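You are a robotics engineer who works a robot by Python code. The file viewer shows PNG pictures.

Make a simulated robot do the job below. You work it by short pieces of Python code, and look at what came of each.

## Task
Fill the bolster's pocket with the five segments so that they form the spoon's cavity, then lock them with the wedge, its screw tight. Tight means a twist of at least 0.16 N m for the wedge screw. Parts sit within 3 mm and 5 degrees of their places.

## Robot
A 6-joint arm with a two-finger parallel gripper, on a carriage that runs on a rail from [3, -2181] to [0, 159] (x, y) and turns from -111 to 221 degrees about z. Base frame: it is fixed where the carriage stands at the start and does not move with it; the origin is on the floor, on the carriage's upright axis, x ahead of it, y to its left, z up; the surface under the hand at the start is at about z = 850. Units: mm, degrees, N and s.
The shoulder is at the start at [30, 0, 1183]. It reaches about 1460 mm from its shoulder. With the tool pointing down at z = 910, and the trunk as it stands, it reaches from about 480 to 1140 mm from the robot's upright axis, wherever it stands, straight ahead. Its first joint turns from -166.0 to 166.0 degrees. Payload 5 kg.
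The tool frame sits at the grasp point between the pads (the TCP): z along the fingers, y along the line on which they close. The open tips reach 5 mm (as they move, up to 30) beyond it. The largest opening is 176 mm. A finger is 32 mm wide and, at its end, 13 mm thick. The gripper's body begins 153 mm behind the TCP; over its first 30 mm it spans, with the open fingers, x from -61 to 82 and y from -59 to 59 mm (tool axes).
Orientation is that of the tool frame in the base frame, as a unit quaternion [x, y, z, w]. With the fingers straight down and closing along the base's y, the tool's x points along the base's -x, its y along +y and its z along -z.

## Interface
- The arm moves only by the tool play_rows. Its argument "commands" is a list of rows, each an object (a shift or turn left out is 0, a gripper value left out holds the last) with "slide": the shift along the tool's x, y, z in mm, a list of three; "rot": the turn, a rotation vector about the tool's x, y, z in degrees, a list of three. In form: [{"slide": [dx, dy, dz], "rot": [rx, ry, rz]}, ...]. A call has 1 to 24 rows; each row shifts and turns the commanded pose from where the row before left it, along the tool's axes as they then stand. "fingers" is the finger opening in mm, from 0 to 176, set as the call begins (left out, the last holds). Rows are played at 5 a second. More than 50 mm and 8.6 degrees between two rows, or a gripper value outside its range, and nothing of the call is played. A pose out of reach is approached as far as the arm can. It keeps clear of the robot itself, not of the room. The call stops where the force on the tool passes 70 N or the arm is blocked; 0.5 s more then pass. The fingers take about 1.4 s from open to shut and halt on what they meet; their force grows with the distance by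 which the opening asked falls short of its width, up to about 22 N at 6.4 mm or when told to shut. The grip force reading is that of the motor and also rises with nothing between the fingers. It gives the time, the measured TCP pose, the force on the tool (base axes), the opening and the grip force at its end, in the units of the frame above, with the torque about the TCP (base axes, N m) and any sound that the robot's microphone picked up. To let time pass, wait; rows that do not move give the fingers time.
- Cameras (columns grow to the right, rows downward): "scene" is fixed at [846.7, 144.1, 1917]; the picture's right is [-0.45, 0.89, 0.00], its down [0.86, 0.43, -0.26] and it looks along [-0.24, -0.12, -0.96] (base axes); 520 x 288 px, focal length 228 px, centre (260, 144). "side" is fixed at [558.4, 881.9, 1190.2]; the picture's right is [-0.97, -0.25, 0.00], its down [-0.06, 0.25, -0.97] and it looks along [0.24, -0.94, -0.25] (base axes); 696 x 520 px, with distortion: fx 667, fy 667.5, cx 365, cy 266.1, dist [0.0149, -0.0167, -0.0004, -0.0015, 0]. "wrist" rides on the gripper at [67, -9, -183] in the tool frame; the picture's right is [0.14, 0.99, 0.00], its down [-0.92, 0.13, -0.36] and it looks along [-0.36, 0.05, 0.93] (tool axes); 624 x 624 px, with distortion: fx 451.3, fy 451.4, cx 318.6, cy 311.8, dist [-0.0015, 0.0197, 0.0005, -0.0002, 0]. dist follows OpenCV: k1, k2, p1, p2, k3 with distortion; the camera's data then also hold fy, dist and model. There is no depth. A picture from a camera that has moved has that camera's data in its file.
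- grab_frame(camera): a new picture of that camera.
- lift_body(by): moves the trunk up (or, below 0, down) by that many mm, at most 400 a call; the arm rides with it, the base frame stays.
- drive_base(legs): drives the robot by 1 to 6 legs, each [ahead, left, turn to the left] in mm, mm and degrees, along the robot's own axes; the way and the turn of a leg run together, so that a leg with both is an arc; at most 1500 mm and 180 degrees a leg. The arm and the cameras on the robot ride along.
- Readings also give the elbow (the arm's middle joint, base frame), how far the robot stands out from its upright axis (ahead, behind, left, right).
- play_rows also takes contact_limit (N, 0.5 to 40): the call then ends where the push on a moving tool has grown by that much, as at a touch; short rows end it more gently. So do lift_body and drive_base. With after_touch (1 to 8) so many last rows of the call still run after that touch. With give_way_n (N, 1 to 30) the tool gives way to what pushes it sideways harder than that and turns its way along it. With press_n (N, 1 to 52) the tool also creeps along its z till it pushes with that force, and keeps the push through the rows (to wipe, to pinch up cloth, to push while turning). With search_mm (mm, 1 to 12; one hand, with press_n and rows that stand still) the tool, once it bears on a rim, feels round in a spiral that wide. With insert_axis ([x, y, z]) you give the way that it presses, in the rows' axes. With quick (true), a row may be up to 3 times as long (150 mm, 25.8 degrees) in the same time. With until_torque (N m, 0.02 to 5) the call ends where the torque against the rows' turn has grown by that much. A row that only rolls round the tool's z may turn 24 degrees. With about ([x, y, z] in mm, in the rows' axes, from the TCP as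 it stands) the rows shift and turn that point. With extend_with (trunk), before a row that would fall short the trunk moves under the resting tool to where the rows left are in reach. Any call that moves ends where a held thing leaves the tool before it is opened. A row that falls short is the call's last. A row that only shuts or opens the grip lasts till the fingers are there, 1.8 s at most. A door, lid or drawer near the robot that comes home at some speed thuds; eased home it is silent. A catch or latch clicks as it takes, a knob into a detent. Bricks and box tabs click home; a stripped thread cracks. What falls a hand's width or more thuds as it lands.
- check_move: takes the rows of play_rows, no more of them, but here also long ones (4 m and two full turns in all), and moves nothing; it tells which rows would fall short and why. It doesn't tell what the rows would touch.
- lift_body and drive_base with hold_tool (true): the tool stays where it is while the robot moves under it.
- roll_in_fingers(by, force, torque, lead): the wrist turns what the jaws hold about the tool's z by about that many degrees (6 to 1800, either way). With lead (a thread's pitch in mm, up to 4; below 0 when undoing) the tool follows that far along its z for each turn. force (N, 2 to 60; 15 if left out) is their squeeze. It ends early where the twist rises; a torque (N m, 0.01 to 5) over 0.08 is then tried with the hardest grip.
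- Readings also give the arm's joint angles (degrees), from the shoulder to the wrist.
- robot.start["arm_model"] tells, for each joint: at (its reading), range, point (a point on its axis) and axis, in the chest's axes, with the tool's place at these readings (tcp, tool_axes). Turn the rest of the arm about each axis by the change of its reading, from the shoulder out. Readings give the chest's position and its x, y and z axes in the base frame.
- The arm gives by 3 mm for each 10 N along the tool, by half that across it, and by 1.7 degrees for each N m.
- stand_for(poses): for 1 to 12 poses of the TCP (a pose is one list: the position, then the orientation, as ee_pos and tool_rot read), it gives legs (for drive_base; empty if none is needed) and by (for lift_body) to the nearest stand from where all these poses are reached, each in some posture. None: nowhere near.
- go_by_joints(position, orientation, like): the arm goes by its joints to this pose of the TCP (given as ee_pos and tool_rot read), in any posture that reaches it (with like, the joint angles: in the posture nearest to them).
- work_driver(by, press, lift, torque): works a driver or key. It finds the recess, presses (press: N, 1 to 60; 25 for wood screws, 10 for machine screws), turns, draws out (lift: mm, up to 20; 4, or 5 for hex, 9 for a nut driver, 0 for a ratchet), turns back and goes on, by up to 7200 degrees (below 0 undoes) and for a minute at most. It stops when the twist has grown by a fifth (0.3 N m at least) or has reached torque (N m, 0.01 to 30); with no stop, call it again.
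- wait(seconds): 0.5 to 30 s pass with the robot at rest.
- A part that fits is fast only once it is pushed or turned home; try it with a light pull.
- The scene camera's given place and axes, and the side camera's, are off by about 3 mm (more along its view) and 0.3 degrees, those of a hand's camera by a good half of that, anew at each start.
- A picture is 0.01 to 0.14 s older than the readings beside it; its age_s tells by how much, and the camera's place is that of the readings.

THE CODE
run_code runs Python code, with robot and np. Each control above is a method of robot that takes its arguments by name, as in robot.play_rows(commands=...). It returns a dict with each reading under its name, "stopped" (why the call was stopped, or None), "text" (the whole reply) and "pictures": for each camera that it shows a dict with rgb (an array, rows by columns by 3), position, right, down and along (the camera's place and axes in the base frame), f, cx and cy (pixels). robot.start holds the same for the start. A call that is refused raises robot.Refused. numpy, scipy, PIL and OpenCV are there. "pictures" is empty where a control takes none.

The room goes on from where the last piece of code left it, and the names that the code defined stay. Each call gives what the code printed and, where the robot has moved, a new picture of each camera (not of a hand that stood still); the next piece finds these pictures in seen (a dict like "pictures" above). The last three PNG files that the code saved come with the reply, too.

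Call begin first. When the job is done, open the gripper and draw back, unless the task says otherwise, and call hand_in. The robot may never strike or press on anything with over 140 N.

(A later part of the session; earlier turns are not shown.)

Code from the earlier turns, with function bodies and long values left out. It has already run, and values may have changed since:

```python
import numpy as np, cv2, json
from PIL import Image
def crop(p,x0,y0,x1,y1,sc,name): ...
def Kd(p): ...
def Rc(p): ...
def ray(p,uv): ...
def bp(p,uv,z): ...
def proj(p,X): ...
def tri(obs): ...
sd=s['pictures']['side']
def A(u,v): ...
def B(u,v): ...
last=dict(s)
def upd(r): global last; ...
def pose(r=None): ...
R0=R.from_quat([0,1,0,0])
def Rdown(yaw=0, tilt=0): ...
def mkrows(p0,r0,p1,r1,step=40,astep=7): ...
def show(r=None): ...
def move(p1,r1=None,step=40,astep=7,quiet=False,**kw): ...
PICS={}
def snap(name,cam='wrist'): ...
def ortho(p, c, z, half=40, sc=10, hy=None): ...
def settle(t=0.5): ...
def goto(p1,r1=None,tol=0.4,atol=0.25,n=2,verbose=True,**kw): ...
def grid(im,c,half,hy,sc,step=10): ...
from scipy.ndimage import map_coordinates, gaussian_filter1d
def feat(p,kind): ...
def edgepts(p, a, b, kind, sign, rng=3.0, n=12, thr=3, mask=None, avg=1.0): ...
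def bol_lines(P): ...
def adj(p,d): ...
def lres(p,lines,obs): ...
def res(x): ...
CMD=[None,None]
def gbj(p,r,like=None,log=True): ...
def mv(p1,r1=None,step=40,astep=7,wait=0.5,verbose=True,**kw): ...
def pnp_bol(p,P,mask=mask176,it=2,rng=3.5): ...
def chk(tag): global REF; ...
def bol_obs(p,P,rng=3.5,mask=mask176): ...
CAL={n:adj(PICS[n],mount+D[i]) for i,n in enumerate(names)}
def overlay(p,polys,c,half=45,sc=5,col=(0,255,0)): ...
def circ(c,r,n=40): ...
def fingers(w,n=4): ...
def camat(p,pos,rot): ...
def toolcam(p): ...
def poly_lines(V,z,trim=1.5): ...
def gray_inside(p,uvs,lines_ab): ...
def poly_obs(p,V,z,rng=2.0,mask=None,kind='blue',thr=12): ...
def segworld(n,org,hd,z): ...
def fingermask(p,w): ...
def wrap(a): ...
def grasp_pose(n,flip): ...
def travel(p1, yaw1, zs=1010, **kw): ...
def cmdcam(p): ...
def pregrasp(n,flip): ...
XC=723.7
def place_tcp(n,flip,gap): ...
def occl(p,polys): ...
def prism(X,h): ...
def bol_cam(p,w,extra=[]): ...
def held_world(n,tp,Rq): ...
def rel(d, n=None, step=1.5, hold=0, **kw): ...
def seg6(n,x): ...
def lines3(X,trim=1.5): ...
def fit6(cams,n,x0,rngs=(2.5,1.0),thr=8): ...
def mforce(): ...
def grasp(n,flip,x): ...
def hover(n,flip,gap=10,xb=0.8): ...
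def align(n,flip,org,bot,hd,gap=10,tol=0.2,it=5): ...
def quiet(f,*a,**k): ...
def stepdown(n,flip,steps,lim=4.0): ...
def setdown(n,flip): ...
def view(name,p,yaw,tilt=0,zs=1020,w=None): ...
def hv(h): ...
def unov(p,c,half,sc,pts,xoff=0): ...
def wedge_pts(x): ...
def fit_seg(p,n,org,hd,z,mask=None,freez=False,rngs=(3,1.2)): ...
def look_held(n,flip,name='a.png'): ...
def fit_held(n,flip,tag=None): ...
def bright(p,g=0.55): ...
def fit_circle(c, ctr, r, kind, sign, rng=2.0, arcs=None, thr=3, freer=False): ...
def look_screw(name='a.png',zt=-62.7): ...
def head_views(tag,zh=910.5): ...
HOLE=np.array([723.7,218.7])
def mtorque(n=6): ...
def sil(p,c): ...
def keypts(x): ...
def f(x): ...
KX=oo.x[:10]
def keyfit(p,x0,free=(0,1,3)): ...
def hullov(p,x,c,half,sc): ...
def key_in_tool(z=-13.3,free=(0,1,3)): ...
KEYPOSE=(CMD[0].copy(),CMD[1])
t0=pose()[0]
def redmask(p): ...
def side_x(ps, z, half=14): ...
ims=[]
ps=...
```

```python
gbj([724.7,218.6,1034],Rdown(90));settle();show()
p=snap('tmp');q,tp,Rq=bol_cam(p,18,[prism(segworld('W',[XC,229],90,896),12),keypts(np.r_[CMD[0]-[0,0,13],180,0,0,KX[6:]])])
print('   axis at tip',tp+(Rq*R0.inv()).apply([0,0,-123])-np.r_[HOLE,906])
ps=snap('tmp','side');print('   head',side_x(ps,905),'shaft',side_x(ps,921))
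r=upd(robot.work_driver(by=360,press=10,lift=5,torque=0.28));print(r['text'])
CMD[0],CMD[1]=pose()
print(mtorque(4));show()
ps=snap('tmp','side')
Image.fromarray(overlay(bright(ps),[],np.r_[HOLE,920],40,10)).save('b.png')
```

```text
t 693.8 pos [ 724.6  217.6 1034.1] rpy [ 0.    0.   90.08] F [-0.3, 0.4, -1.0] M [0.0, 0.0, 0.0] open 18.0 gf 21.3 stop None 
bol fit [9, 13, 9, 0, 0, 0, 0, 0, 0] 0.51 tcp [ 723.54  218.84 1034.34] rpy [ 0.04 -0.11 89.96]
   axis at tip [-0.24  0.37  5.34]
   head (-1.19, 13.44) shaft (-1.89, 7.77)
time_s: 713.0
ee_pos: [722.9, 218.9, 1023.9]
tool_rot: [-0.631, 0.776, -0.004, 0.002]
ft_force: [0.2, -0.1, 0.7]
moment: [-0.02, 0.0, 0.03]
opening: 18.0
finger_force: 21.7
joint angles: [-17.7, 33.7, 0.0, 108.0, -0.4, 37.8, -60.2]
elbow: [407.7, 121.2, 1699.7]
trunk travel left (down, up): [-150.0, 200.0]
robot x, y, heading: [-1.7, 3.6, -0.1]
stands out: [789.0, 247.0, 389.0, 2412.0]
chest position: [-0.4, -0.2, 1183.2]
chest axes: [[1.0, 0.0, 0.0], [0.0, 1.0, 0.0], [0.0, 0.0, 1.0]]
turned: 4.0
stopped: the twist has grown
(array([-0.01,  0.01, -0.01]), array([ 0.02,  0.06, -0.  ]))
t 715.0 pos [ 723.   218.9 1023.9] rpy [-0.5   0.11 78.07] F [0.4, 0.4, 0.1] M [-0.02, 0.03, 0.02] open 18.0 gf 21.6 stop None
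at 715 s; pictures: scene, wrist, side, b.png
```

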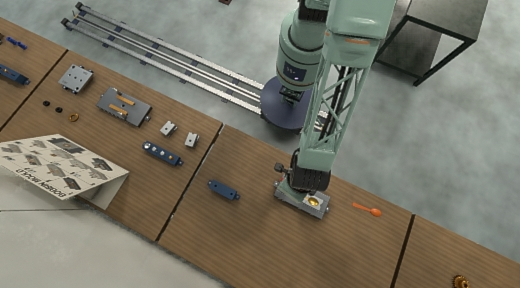

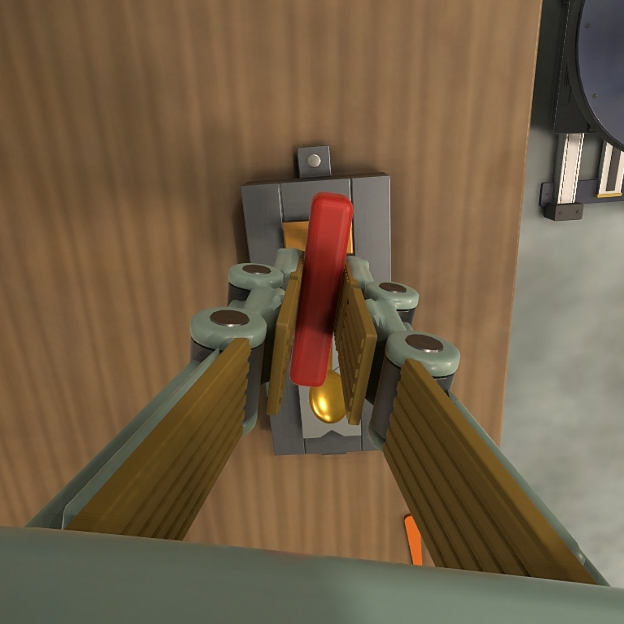

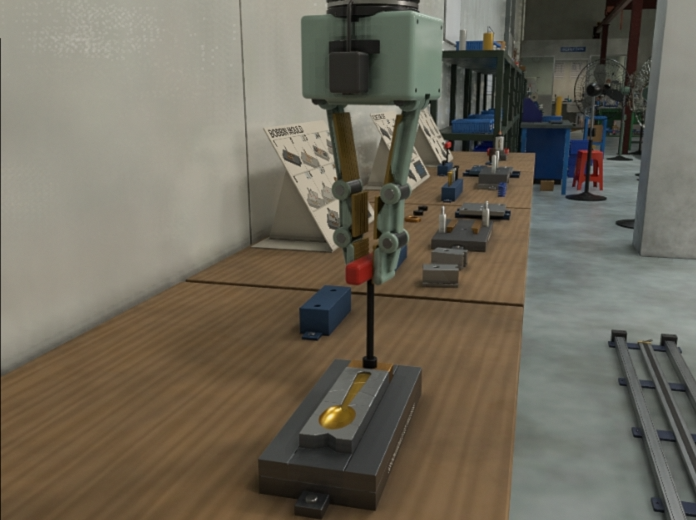

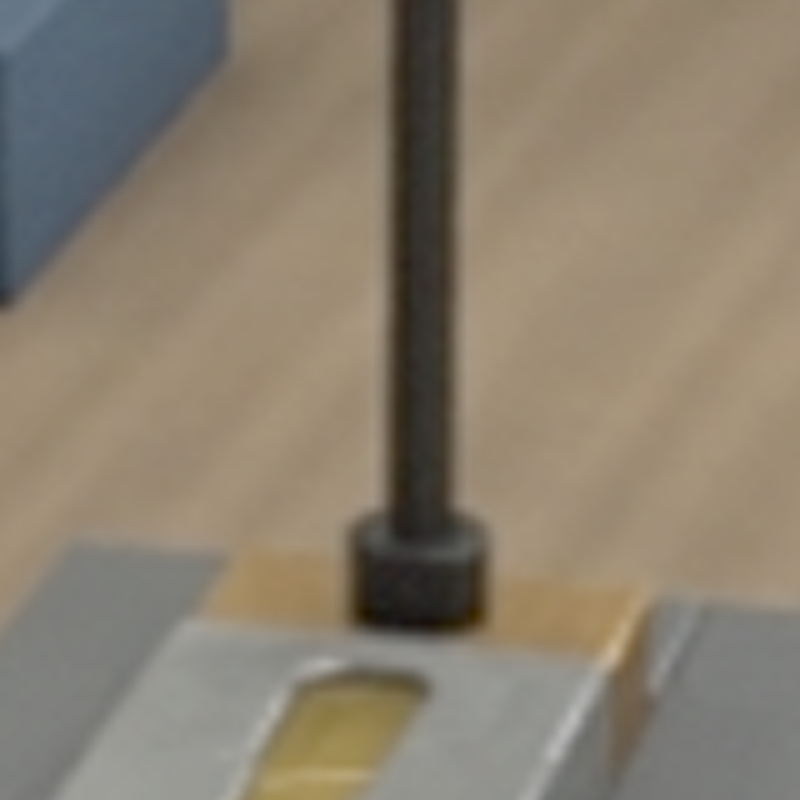

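```python
for k in range(30):
    r=upd(robot.play_rows(commands=[{'rot':[0,0,0.6]}]))
    M,F=mtorque(4);print(k,'M',np.round(M,3),'F',F,'yaw',round((pose()[1]*R0.inv()).as_euler('xyz',degrees=True)[2],2),last['opening'],last['ee_pos'][2],r['stopped'],[k_ for k_ in r if 'sound' in k_ or 'hear' in k_])
    if M[2]>0.24: break
print(mtorque(8))
```

```text
0 M [-0.02 -0.02 -0.01] F [ 0.12 -0.1   0.19] yaw 77.57 18.0 1023.9 None []
1 M [-0.01 -0.01 -0.01] F [ 0.    0.04 -0.06] yaw 76.93 18.0 1023.9 None []
2 M [ 0.09 -0.15  0.02] F [1.07 0.78 0.12] yaw 76.35 18.0 1023.9 None []
3 M [ 0.02 -0.06  0.02] F [0.78 0.47 0.17] yaw 75.53 18.0 1023.9 None []
4 M [ 0.06 -0.1   0.02] F [ 0.8   0.36 -0.16] yaw 75.05 18.0 1023.9 None []
5 M [ 0.06 -0.09  0.05] F [0.72 0.62 0.15] yaw 74.63 18.0 1023.9 None []
6 M [0.01 0.   0.04] F [ 0.19 -0.17  0.19] yaw 74.06 18.0 1023.9 None []
7 M [ 0.08 -0.13  0.15] F [ 2.06  0.99 -0.15] yaw 73.74 18.0 1023.9 None []
8 M [ 0.07 -0.03  0.19] F [1.38 0.14 0.27] yaw 73.01 18.0 1024.0 None []
9 M [ 0.03 -0.07  0.24] F [ 2.5   1.1  -0.26] yaw 72.59 18.0 1024.0 None []
(array([ 0.05, -0.07,  0.23]), array([ 2.56,  1.06, -0.21]))
at 745 s; pictures: scene, wrist, side
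```

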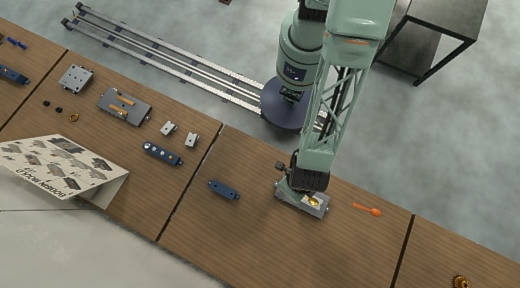

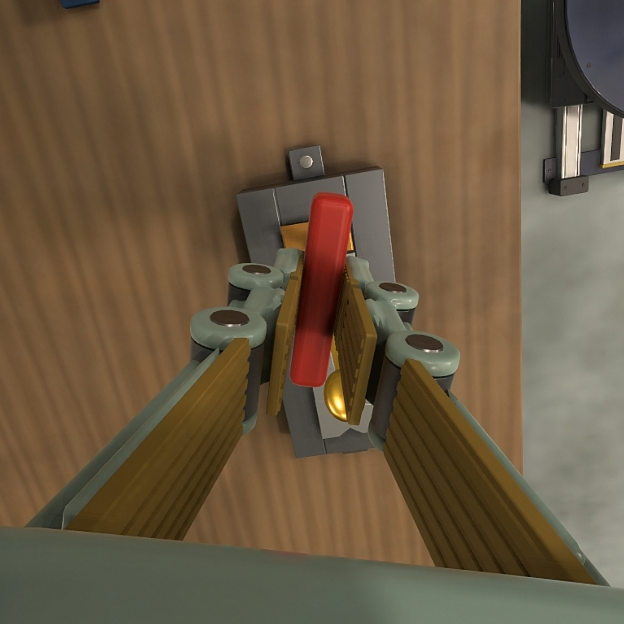

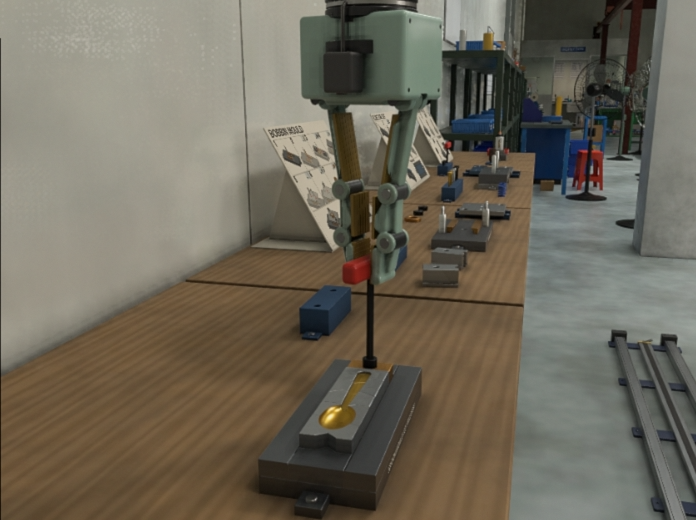

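```python
r=upd(robot.play_rows(commands=[{'rot':[0,0,0.6]}]));print(r['text'].split('\n')[-1]);print(mtorque(8));show()
r=upd(robot.play_rows(commands=[{'rot':[0,0,-1.0]}]*4));print(mtorque(5));show()
CMD[0],CMD[1]=pose()
rel([0,0,10],step=1,contact_limit=8);print(mforce())
if not last['stopped']: rel([0,0,20],step=5)
kt=key_in_tool(-13,free=(0,1,2,3))
ps=snap('tmp','side')
Image.fromarray(overlay(bright(ps),[],np.r_[HOLE,920],40,10)).save('b.png')
```

```text
chest axes: [[1.0, 0.0, -0.0001], [0.0, 1.0, 0.0], [0.0001, 0.0, 1.0]]
(array([-0.01,  0.04,  0.26]), array([1.37, 0.38, 0.06]))
t 749.1 pos [ 724.3  218.9 1024. ] rpy [-0.09  0.07 71.93] F [2.1, 0.2, 0.5] M [-0.03, 0.03, 0.24] open 18.0 gf 21.4 stop None 
(array([ 0.05, -0.01,  0.  ]), array([0.26, 0.18, 0.05]))
t 752.9 pos [ 724.2  219.1 1024. ] rpy [-0.16 -0.02 75.62] F [0.2, 0.2, -0.7] M [0.02, -0.01, -0.01] open 18.0 gf 21.2 stop None 
t 755.4 pos [ 723.4  220.  1034.1] rpy [-0.18  0.14 75.62] F [-1.1, -1.0, -0.9] M [-0.01, 0.0, 0.03] open 18.0 gf 21.4 stop None 
(array([ 0.04,  0.12, -1.29]), array([-0.01,  0.02,  0.  ]))
t 757.2 pos [ 721.9  219.4 1053.9] rpy [-0.64 -0.08 75.62] F [-0.1, -0.6, -0.6] M [0.02, 0.02, 0.02] open 18.0 gf 21.8 stop None 
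key [ -0.68  -0.01 -12.99  89.94   0.     0.  ] 0.31
at 757 s; pictures: scene, wrist, side, a.png, b.png
```

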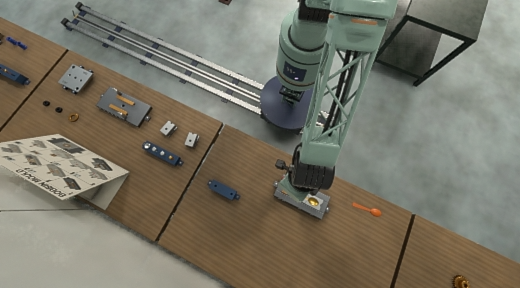

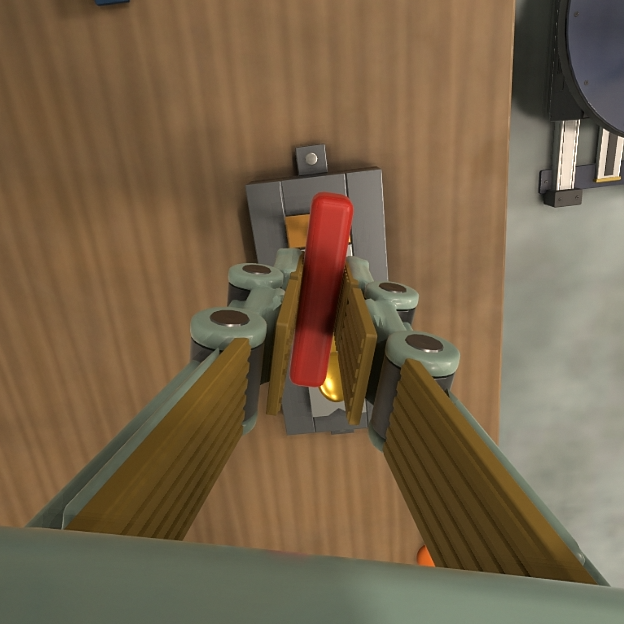

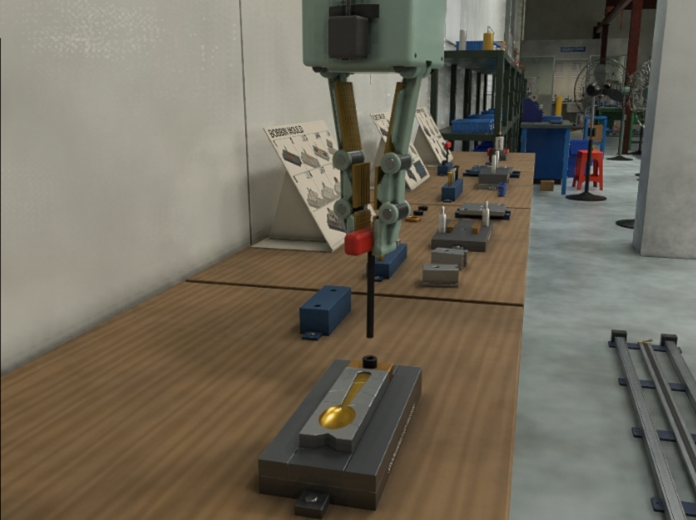

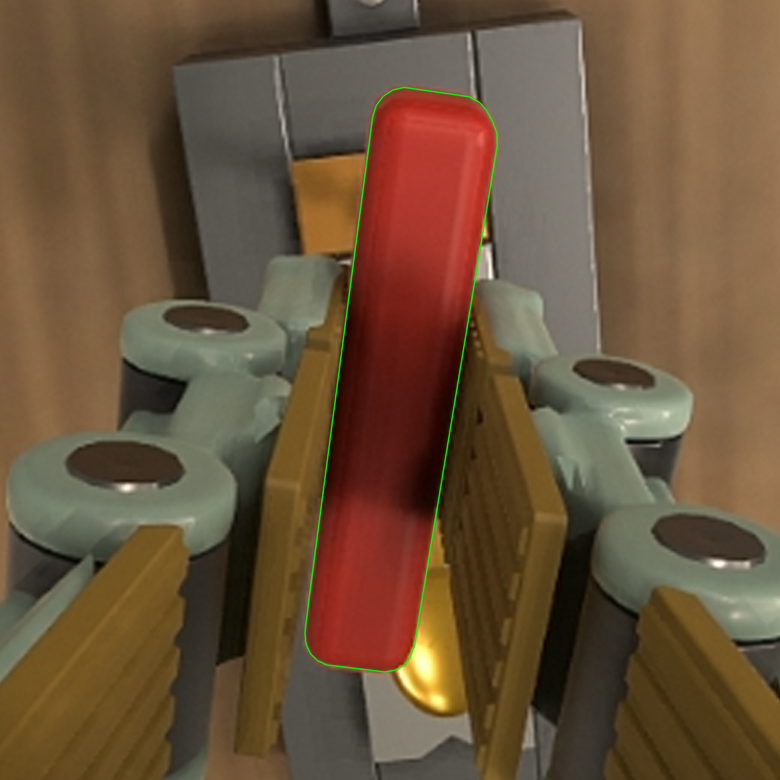

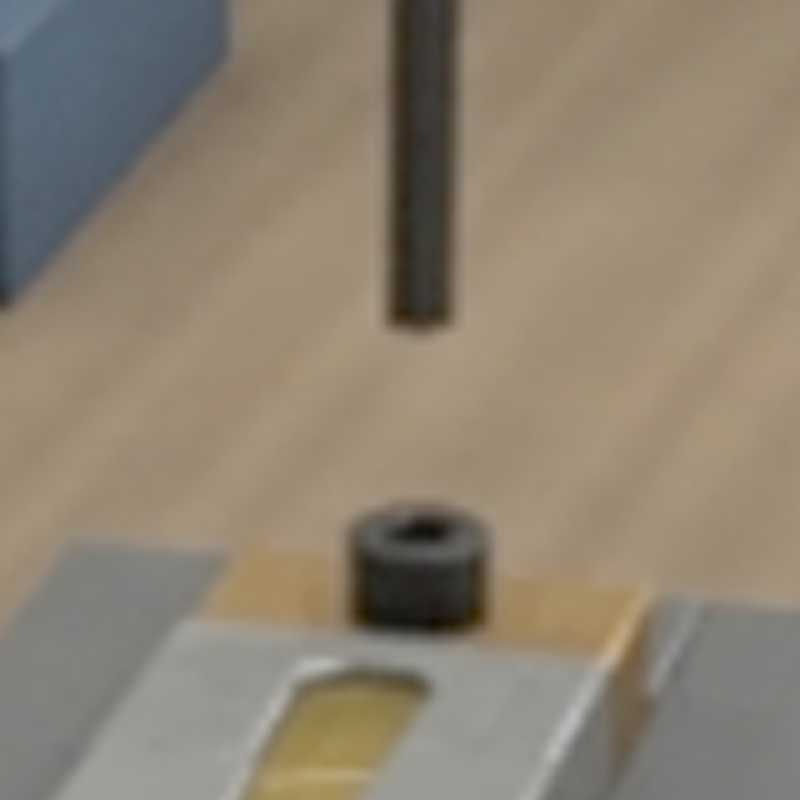

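```python
travel([854.8,-70.3,1019],-90,zs=1055)
p=cmdcam(snap('retK'))
def stand_hole(c):
    ctr,r,n,sd_=fit_circle(c,[854.7,9.6,889.7],5.5,'blue',1,rng=2.5,thr=5,freer=True);return ctr,round(r,2),n,round(sd_,2)
cg=camat(PICS['keyGrip'],*KEYPOSE); cn=camat(PICS['retK'],*CMD)
print('at pick',stand_hole(cg),'now',stand_hole(cn))
def side_xy(ps,c,z,half=10):
    global HOLE
    H=HOLE;HOLE=np.array(c)
    try: return side_x(ps,z,half)
    finally: HOLE=H
ps=snap('tmp','side')
print('start',[side_xy(sd,(854.6,-70.8),z) for z in(905,915,930)],'now',[side_xy(ps,(854.6,-70.8),z) for z in(905,915,930)])
Image.fromarray(np.hstack([overlay(bright(x),[],[854.6,-70.8,905],30,10) for x in (sd,ps)])).save('b.png')
```

```text
t 765.3 pos [ 855.4  -70.7 1018.5] rpy [ -0.24   0.08 -90.  ] F [-0.6, 1.3, 0.0] M [-0.02, 0.0, -0.02] open 18.0 gf 21.3 stop None 
at pick (array([854.69,  10.81, 889.7 ]), np.float64(5.15), 45, np.float64(0.22)) now (array([854.76,  11.16, 889.7 ]), np.float64(5.1), 45, np.float64(0.21))
start [(-1.81, 7.71), (-1.9, 7.75), (-1.76, 7.75)] now [(-2.5, 7.62), (-2.55, 7.35), (-2.25, 7.68)]
at 765 s; pictures: scene, wrist, side, b.png
```

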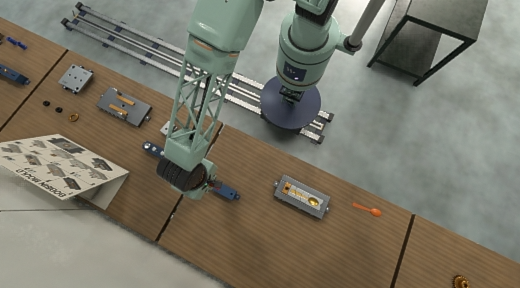

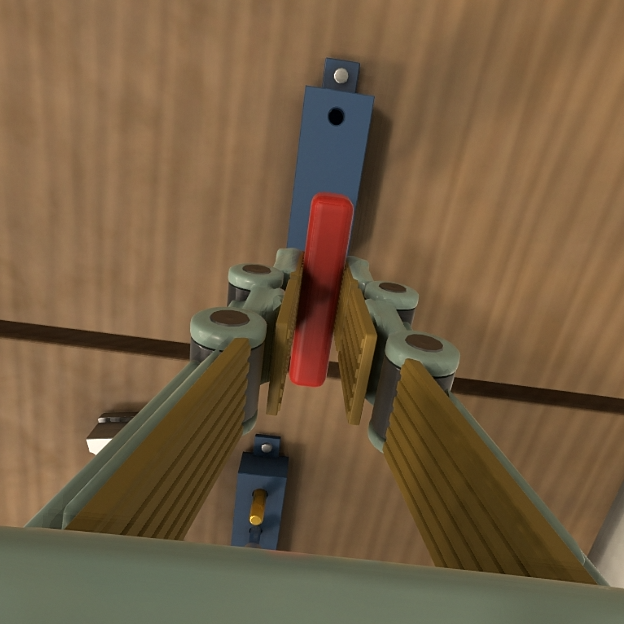

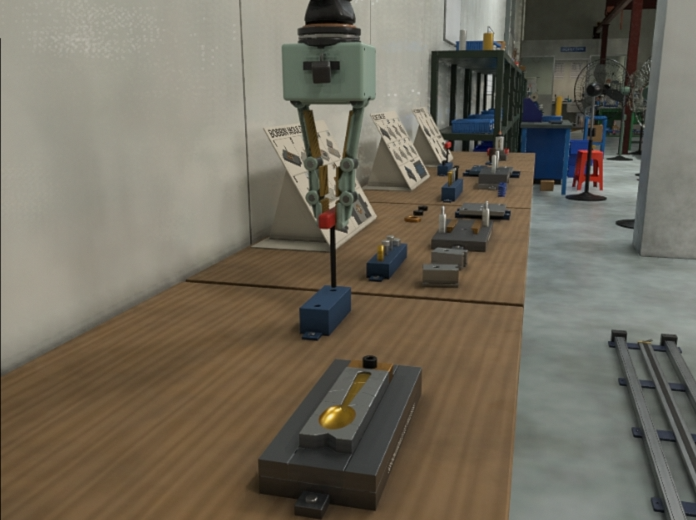

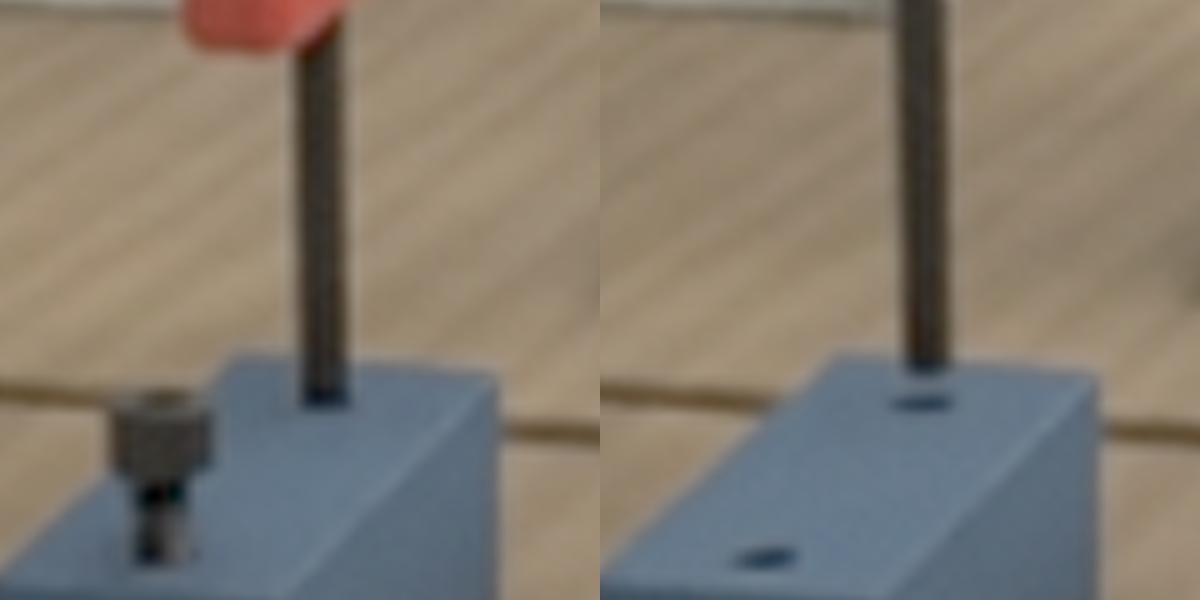

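```python
gbj(CMD[0]+[0.6,0,-2],Rdown(-90));settle();show()
ps=snap('tmp','side');print([side_xy(ps,(854.6,-70.8),z) for z in(905,915,930)])
r=rel([0,0,-12],step=1,contact_limit=4);print(mforce())
if not r['stopped']:
    r=rel([0,0,-30],step=1.5,contact_limit=5);print(mforce())
ps=snap('tmp','side')
Image.fromarray(np.hstack([overlay(bright(x),[],[854.6,-70.8,930],50,6) for x in (sd,ps)])).save('b.png')
```

```text
t 766.4 pos [ 855.6  -69.6 1019. ] rpy [ -0.24   0.08 -90.  ] F [0.5, 1.1, -0.1] M [-0.01, 0.02, -0.01] open 18.0 gf 21.7 stop None 
[(-1.45, 7.94), (-1.54, 7.74), (-1.13, 7.57)]
t 769.2 pos [ 855.4  -72.  1004.3] rpy [ -0.24   0.08 -90.  ] F [-0.4, 0.1, -1.8] M [0.02, 0.04, 0.02] open 18.0 gf 21.5 stop None 
(array([ 0.08,  0.18, -1.35]), array([-0.02,  0.  , -0.02]))
t 774.3 pos [855.6 -71.  979.3] rpy [ -0.16   0.   -90.  ] F [0.2, -0.1, -0.3] M [-0.02, -0.03, 0.03] open 18.0 gf 21.9 stop stopped in row 20: the force on the tool changed by as much as was asked; the commanded pose now lies on the row's line, as far along as the tool got 
(array([ 0.4 , -0.12,  0.07]), array([ 0.03, -0.05, -0.01]))
at 775 s; pictures: scene, wrist, side, b.png
```

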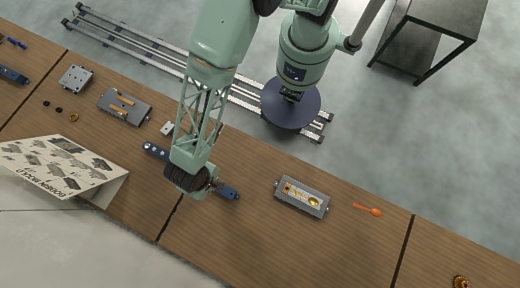

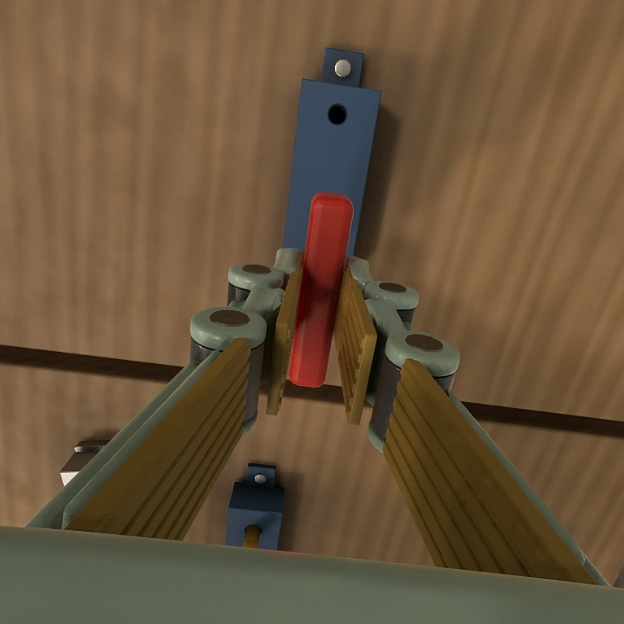

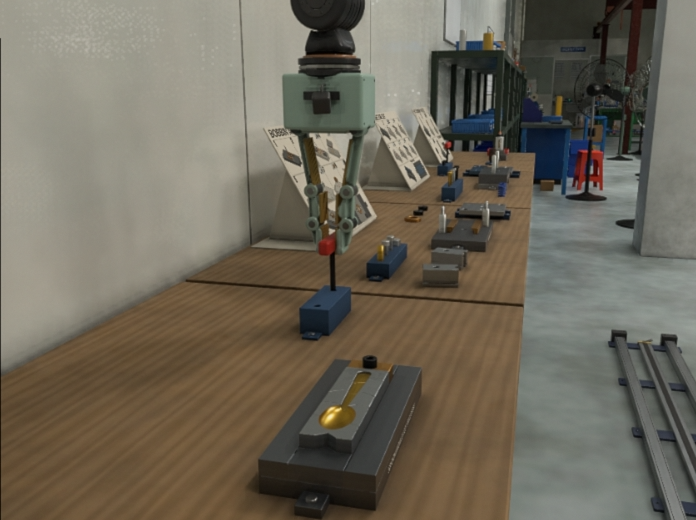

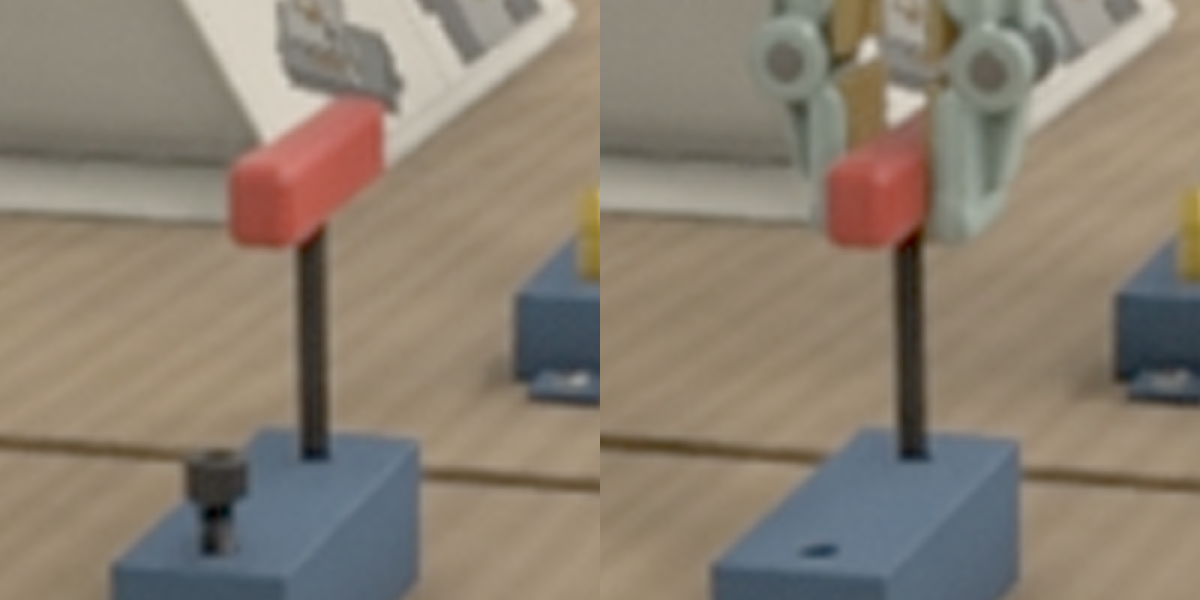

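```python
fingers(44,5);show()
rel([0,0,60],step=10)
travel([790,300,960],0,zs=1045,fingers=176)
p=snap('fin1');q,_,_=bol_cam(p,176,[prism(segworld('W',[XC,229],90,896),12)]);CAL['fin1']=q
im1=grid(ortho(q,(723.7,295),897.7,36,7,105),(723.7,295),36,105,7)
travel([670,300,960],0,zs=960)
p=snap('fin2');q2,_,_=bol_cam(p,176,[prism(segworld('W',[XC,229],90,896),12)]);CAL['fin2']=q2
im2=grid(ortho(q2,(723.7,295),897.7,36,7,105),(723.7,295),36,105,7)
Image.fromarray(np.vstack([im1,im2])).save('a.png')
ps=snap('tmp','side');crop(ps,240,220,440,520,3,'b.png')
```

```text
t 776.5 pos [855.6 -71.  979.2] rpy [ -0.16   0.   -90.  ] F [-0.9, 0.0, -0.2] M [0.0, -0.04, 0.01] open 43.9 gf 0.1 stop None 
t 778.2 pos [ 855.4  -71.3 1038.3] rpy [  0.   0. -90.] F [-0.3, 0.3, -0.1] M [-0.02, 0.08, 0.01] open 43.9 gf 0.1 stop None 
t 784.2 pos [790.6 299.  959.3] rpy [0.   0.23 0.  ] F [0.9, 0.7, 0.6] M [0.02, 0.0, 0.01] open 175.5 gf 0.0 stop None 
bol fit [32, 32, 40, 33, 0, 0, 0, 0, 0] 0.54 tcp [789.63 299.12 959.94] rpy [0.01 0.11 0.01]
t 786.8 pos [670.6 300.1 959.9] rpy [ 0.    0.   -0.11] F [-0.2, 0.4, 0.1] M [-0.01, 0.04, -0.02] open 175.5 gf 0.2 stop None 
bol fit [0, 20, 40, 17, 0, 0, 0, 0, 0] 0.35 tcp [669.55 299.51 959.5 ] rpy [ 0.01  0.03 -0.05]
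at 787 s; pictures: scene, wrist, side, a.png, b.png
```

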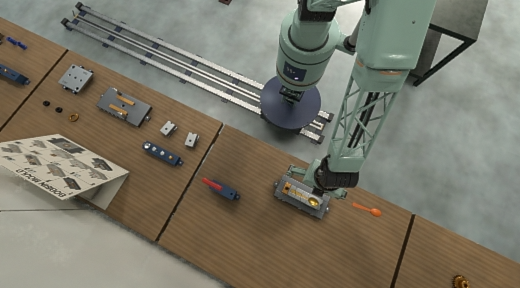

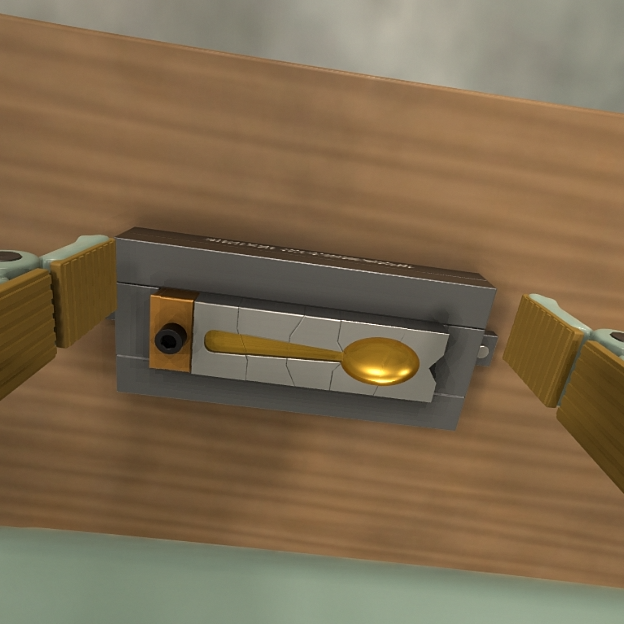

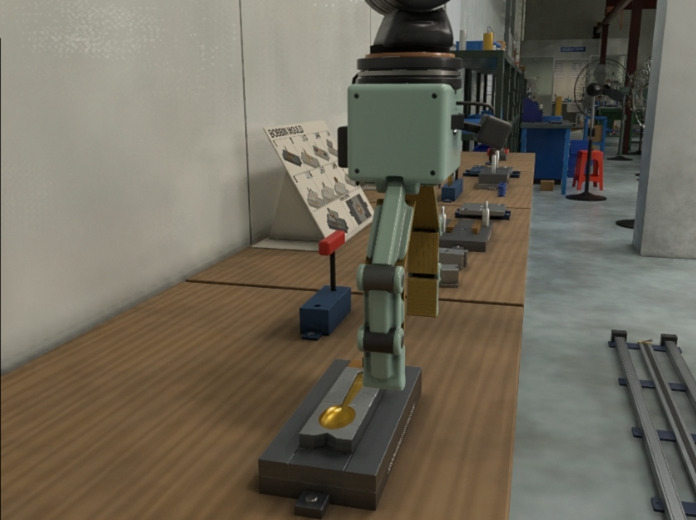

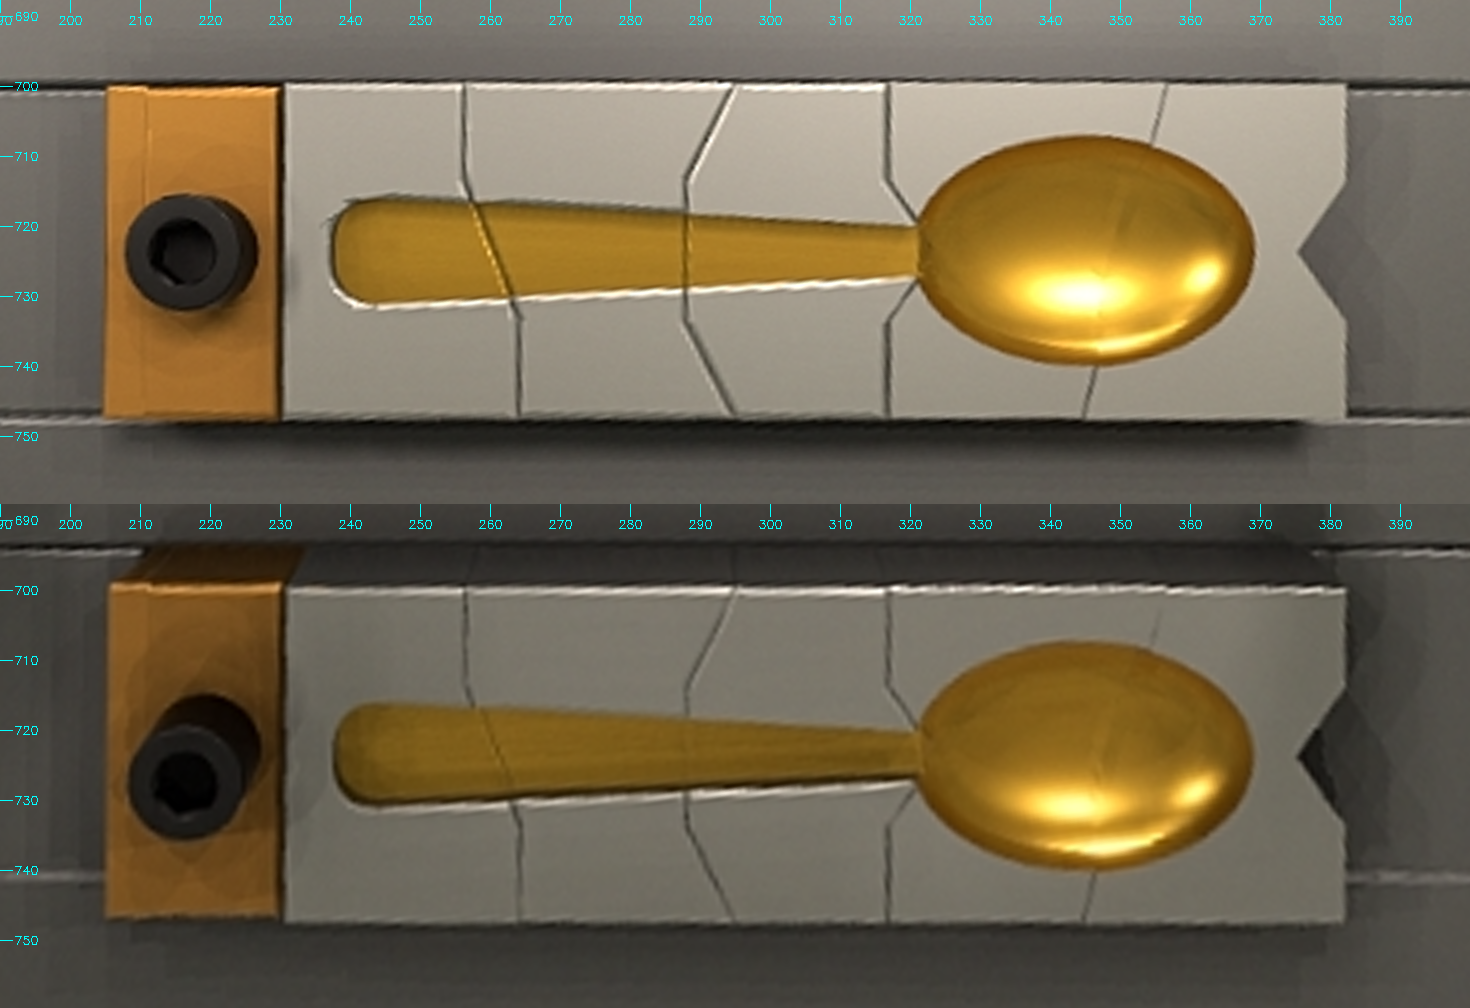

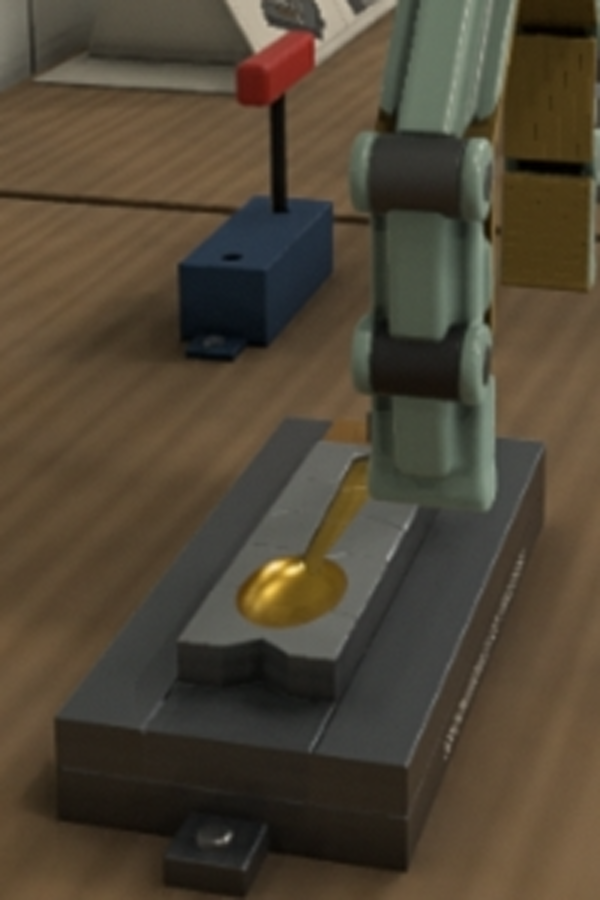

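```python
mv([670,300,1150],Rdown(0));mv([690,200,1200],Rdown(0))
```

```text
t 788.7 pos [ 671.3  299.  1150.8] rpy [0.   0.11 0.  ] F [0.6, 0.4, 0.4] M [-0.01, -0.02, 0.02] open 175.5 gf 0.1 stop None 
t 790.2 pos [ 688.9  200.  1199.4] rpy [0.   0.11 0.  ] F [-0.3, 0.5, 0.3] M [0.01, -0.01, -0.03] open 175.5 gf 0.1 stop None
at 790 s; pictures: scene, wrist, side
```

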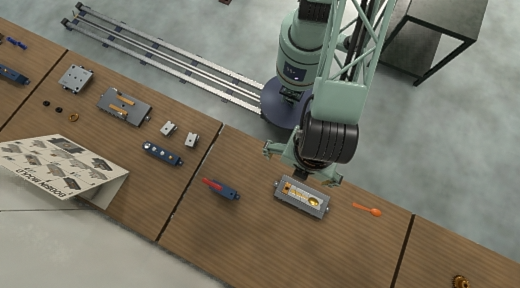

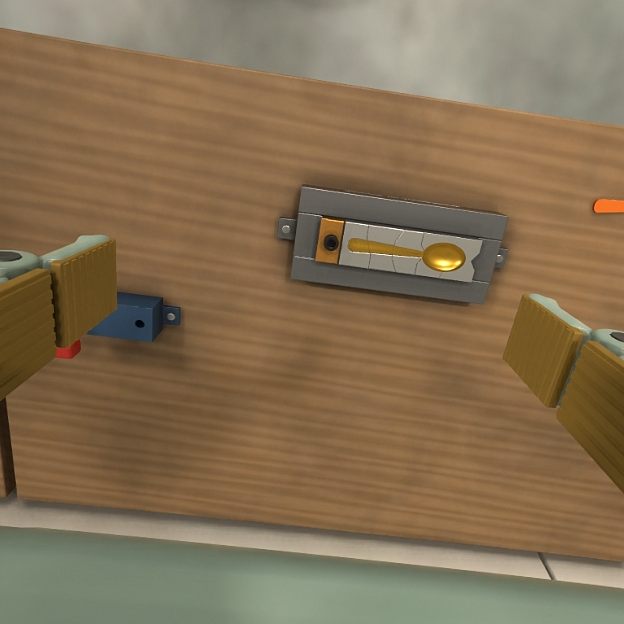

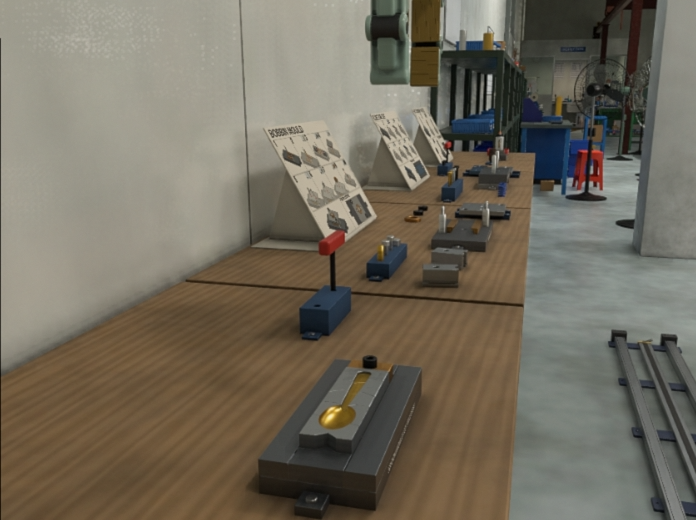

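Request:
hand_in()

```text
Handed in.
```

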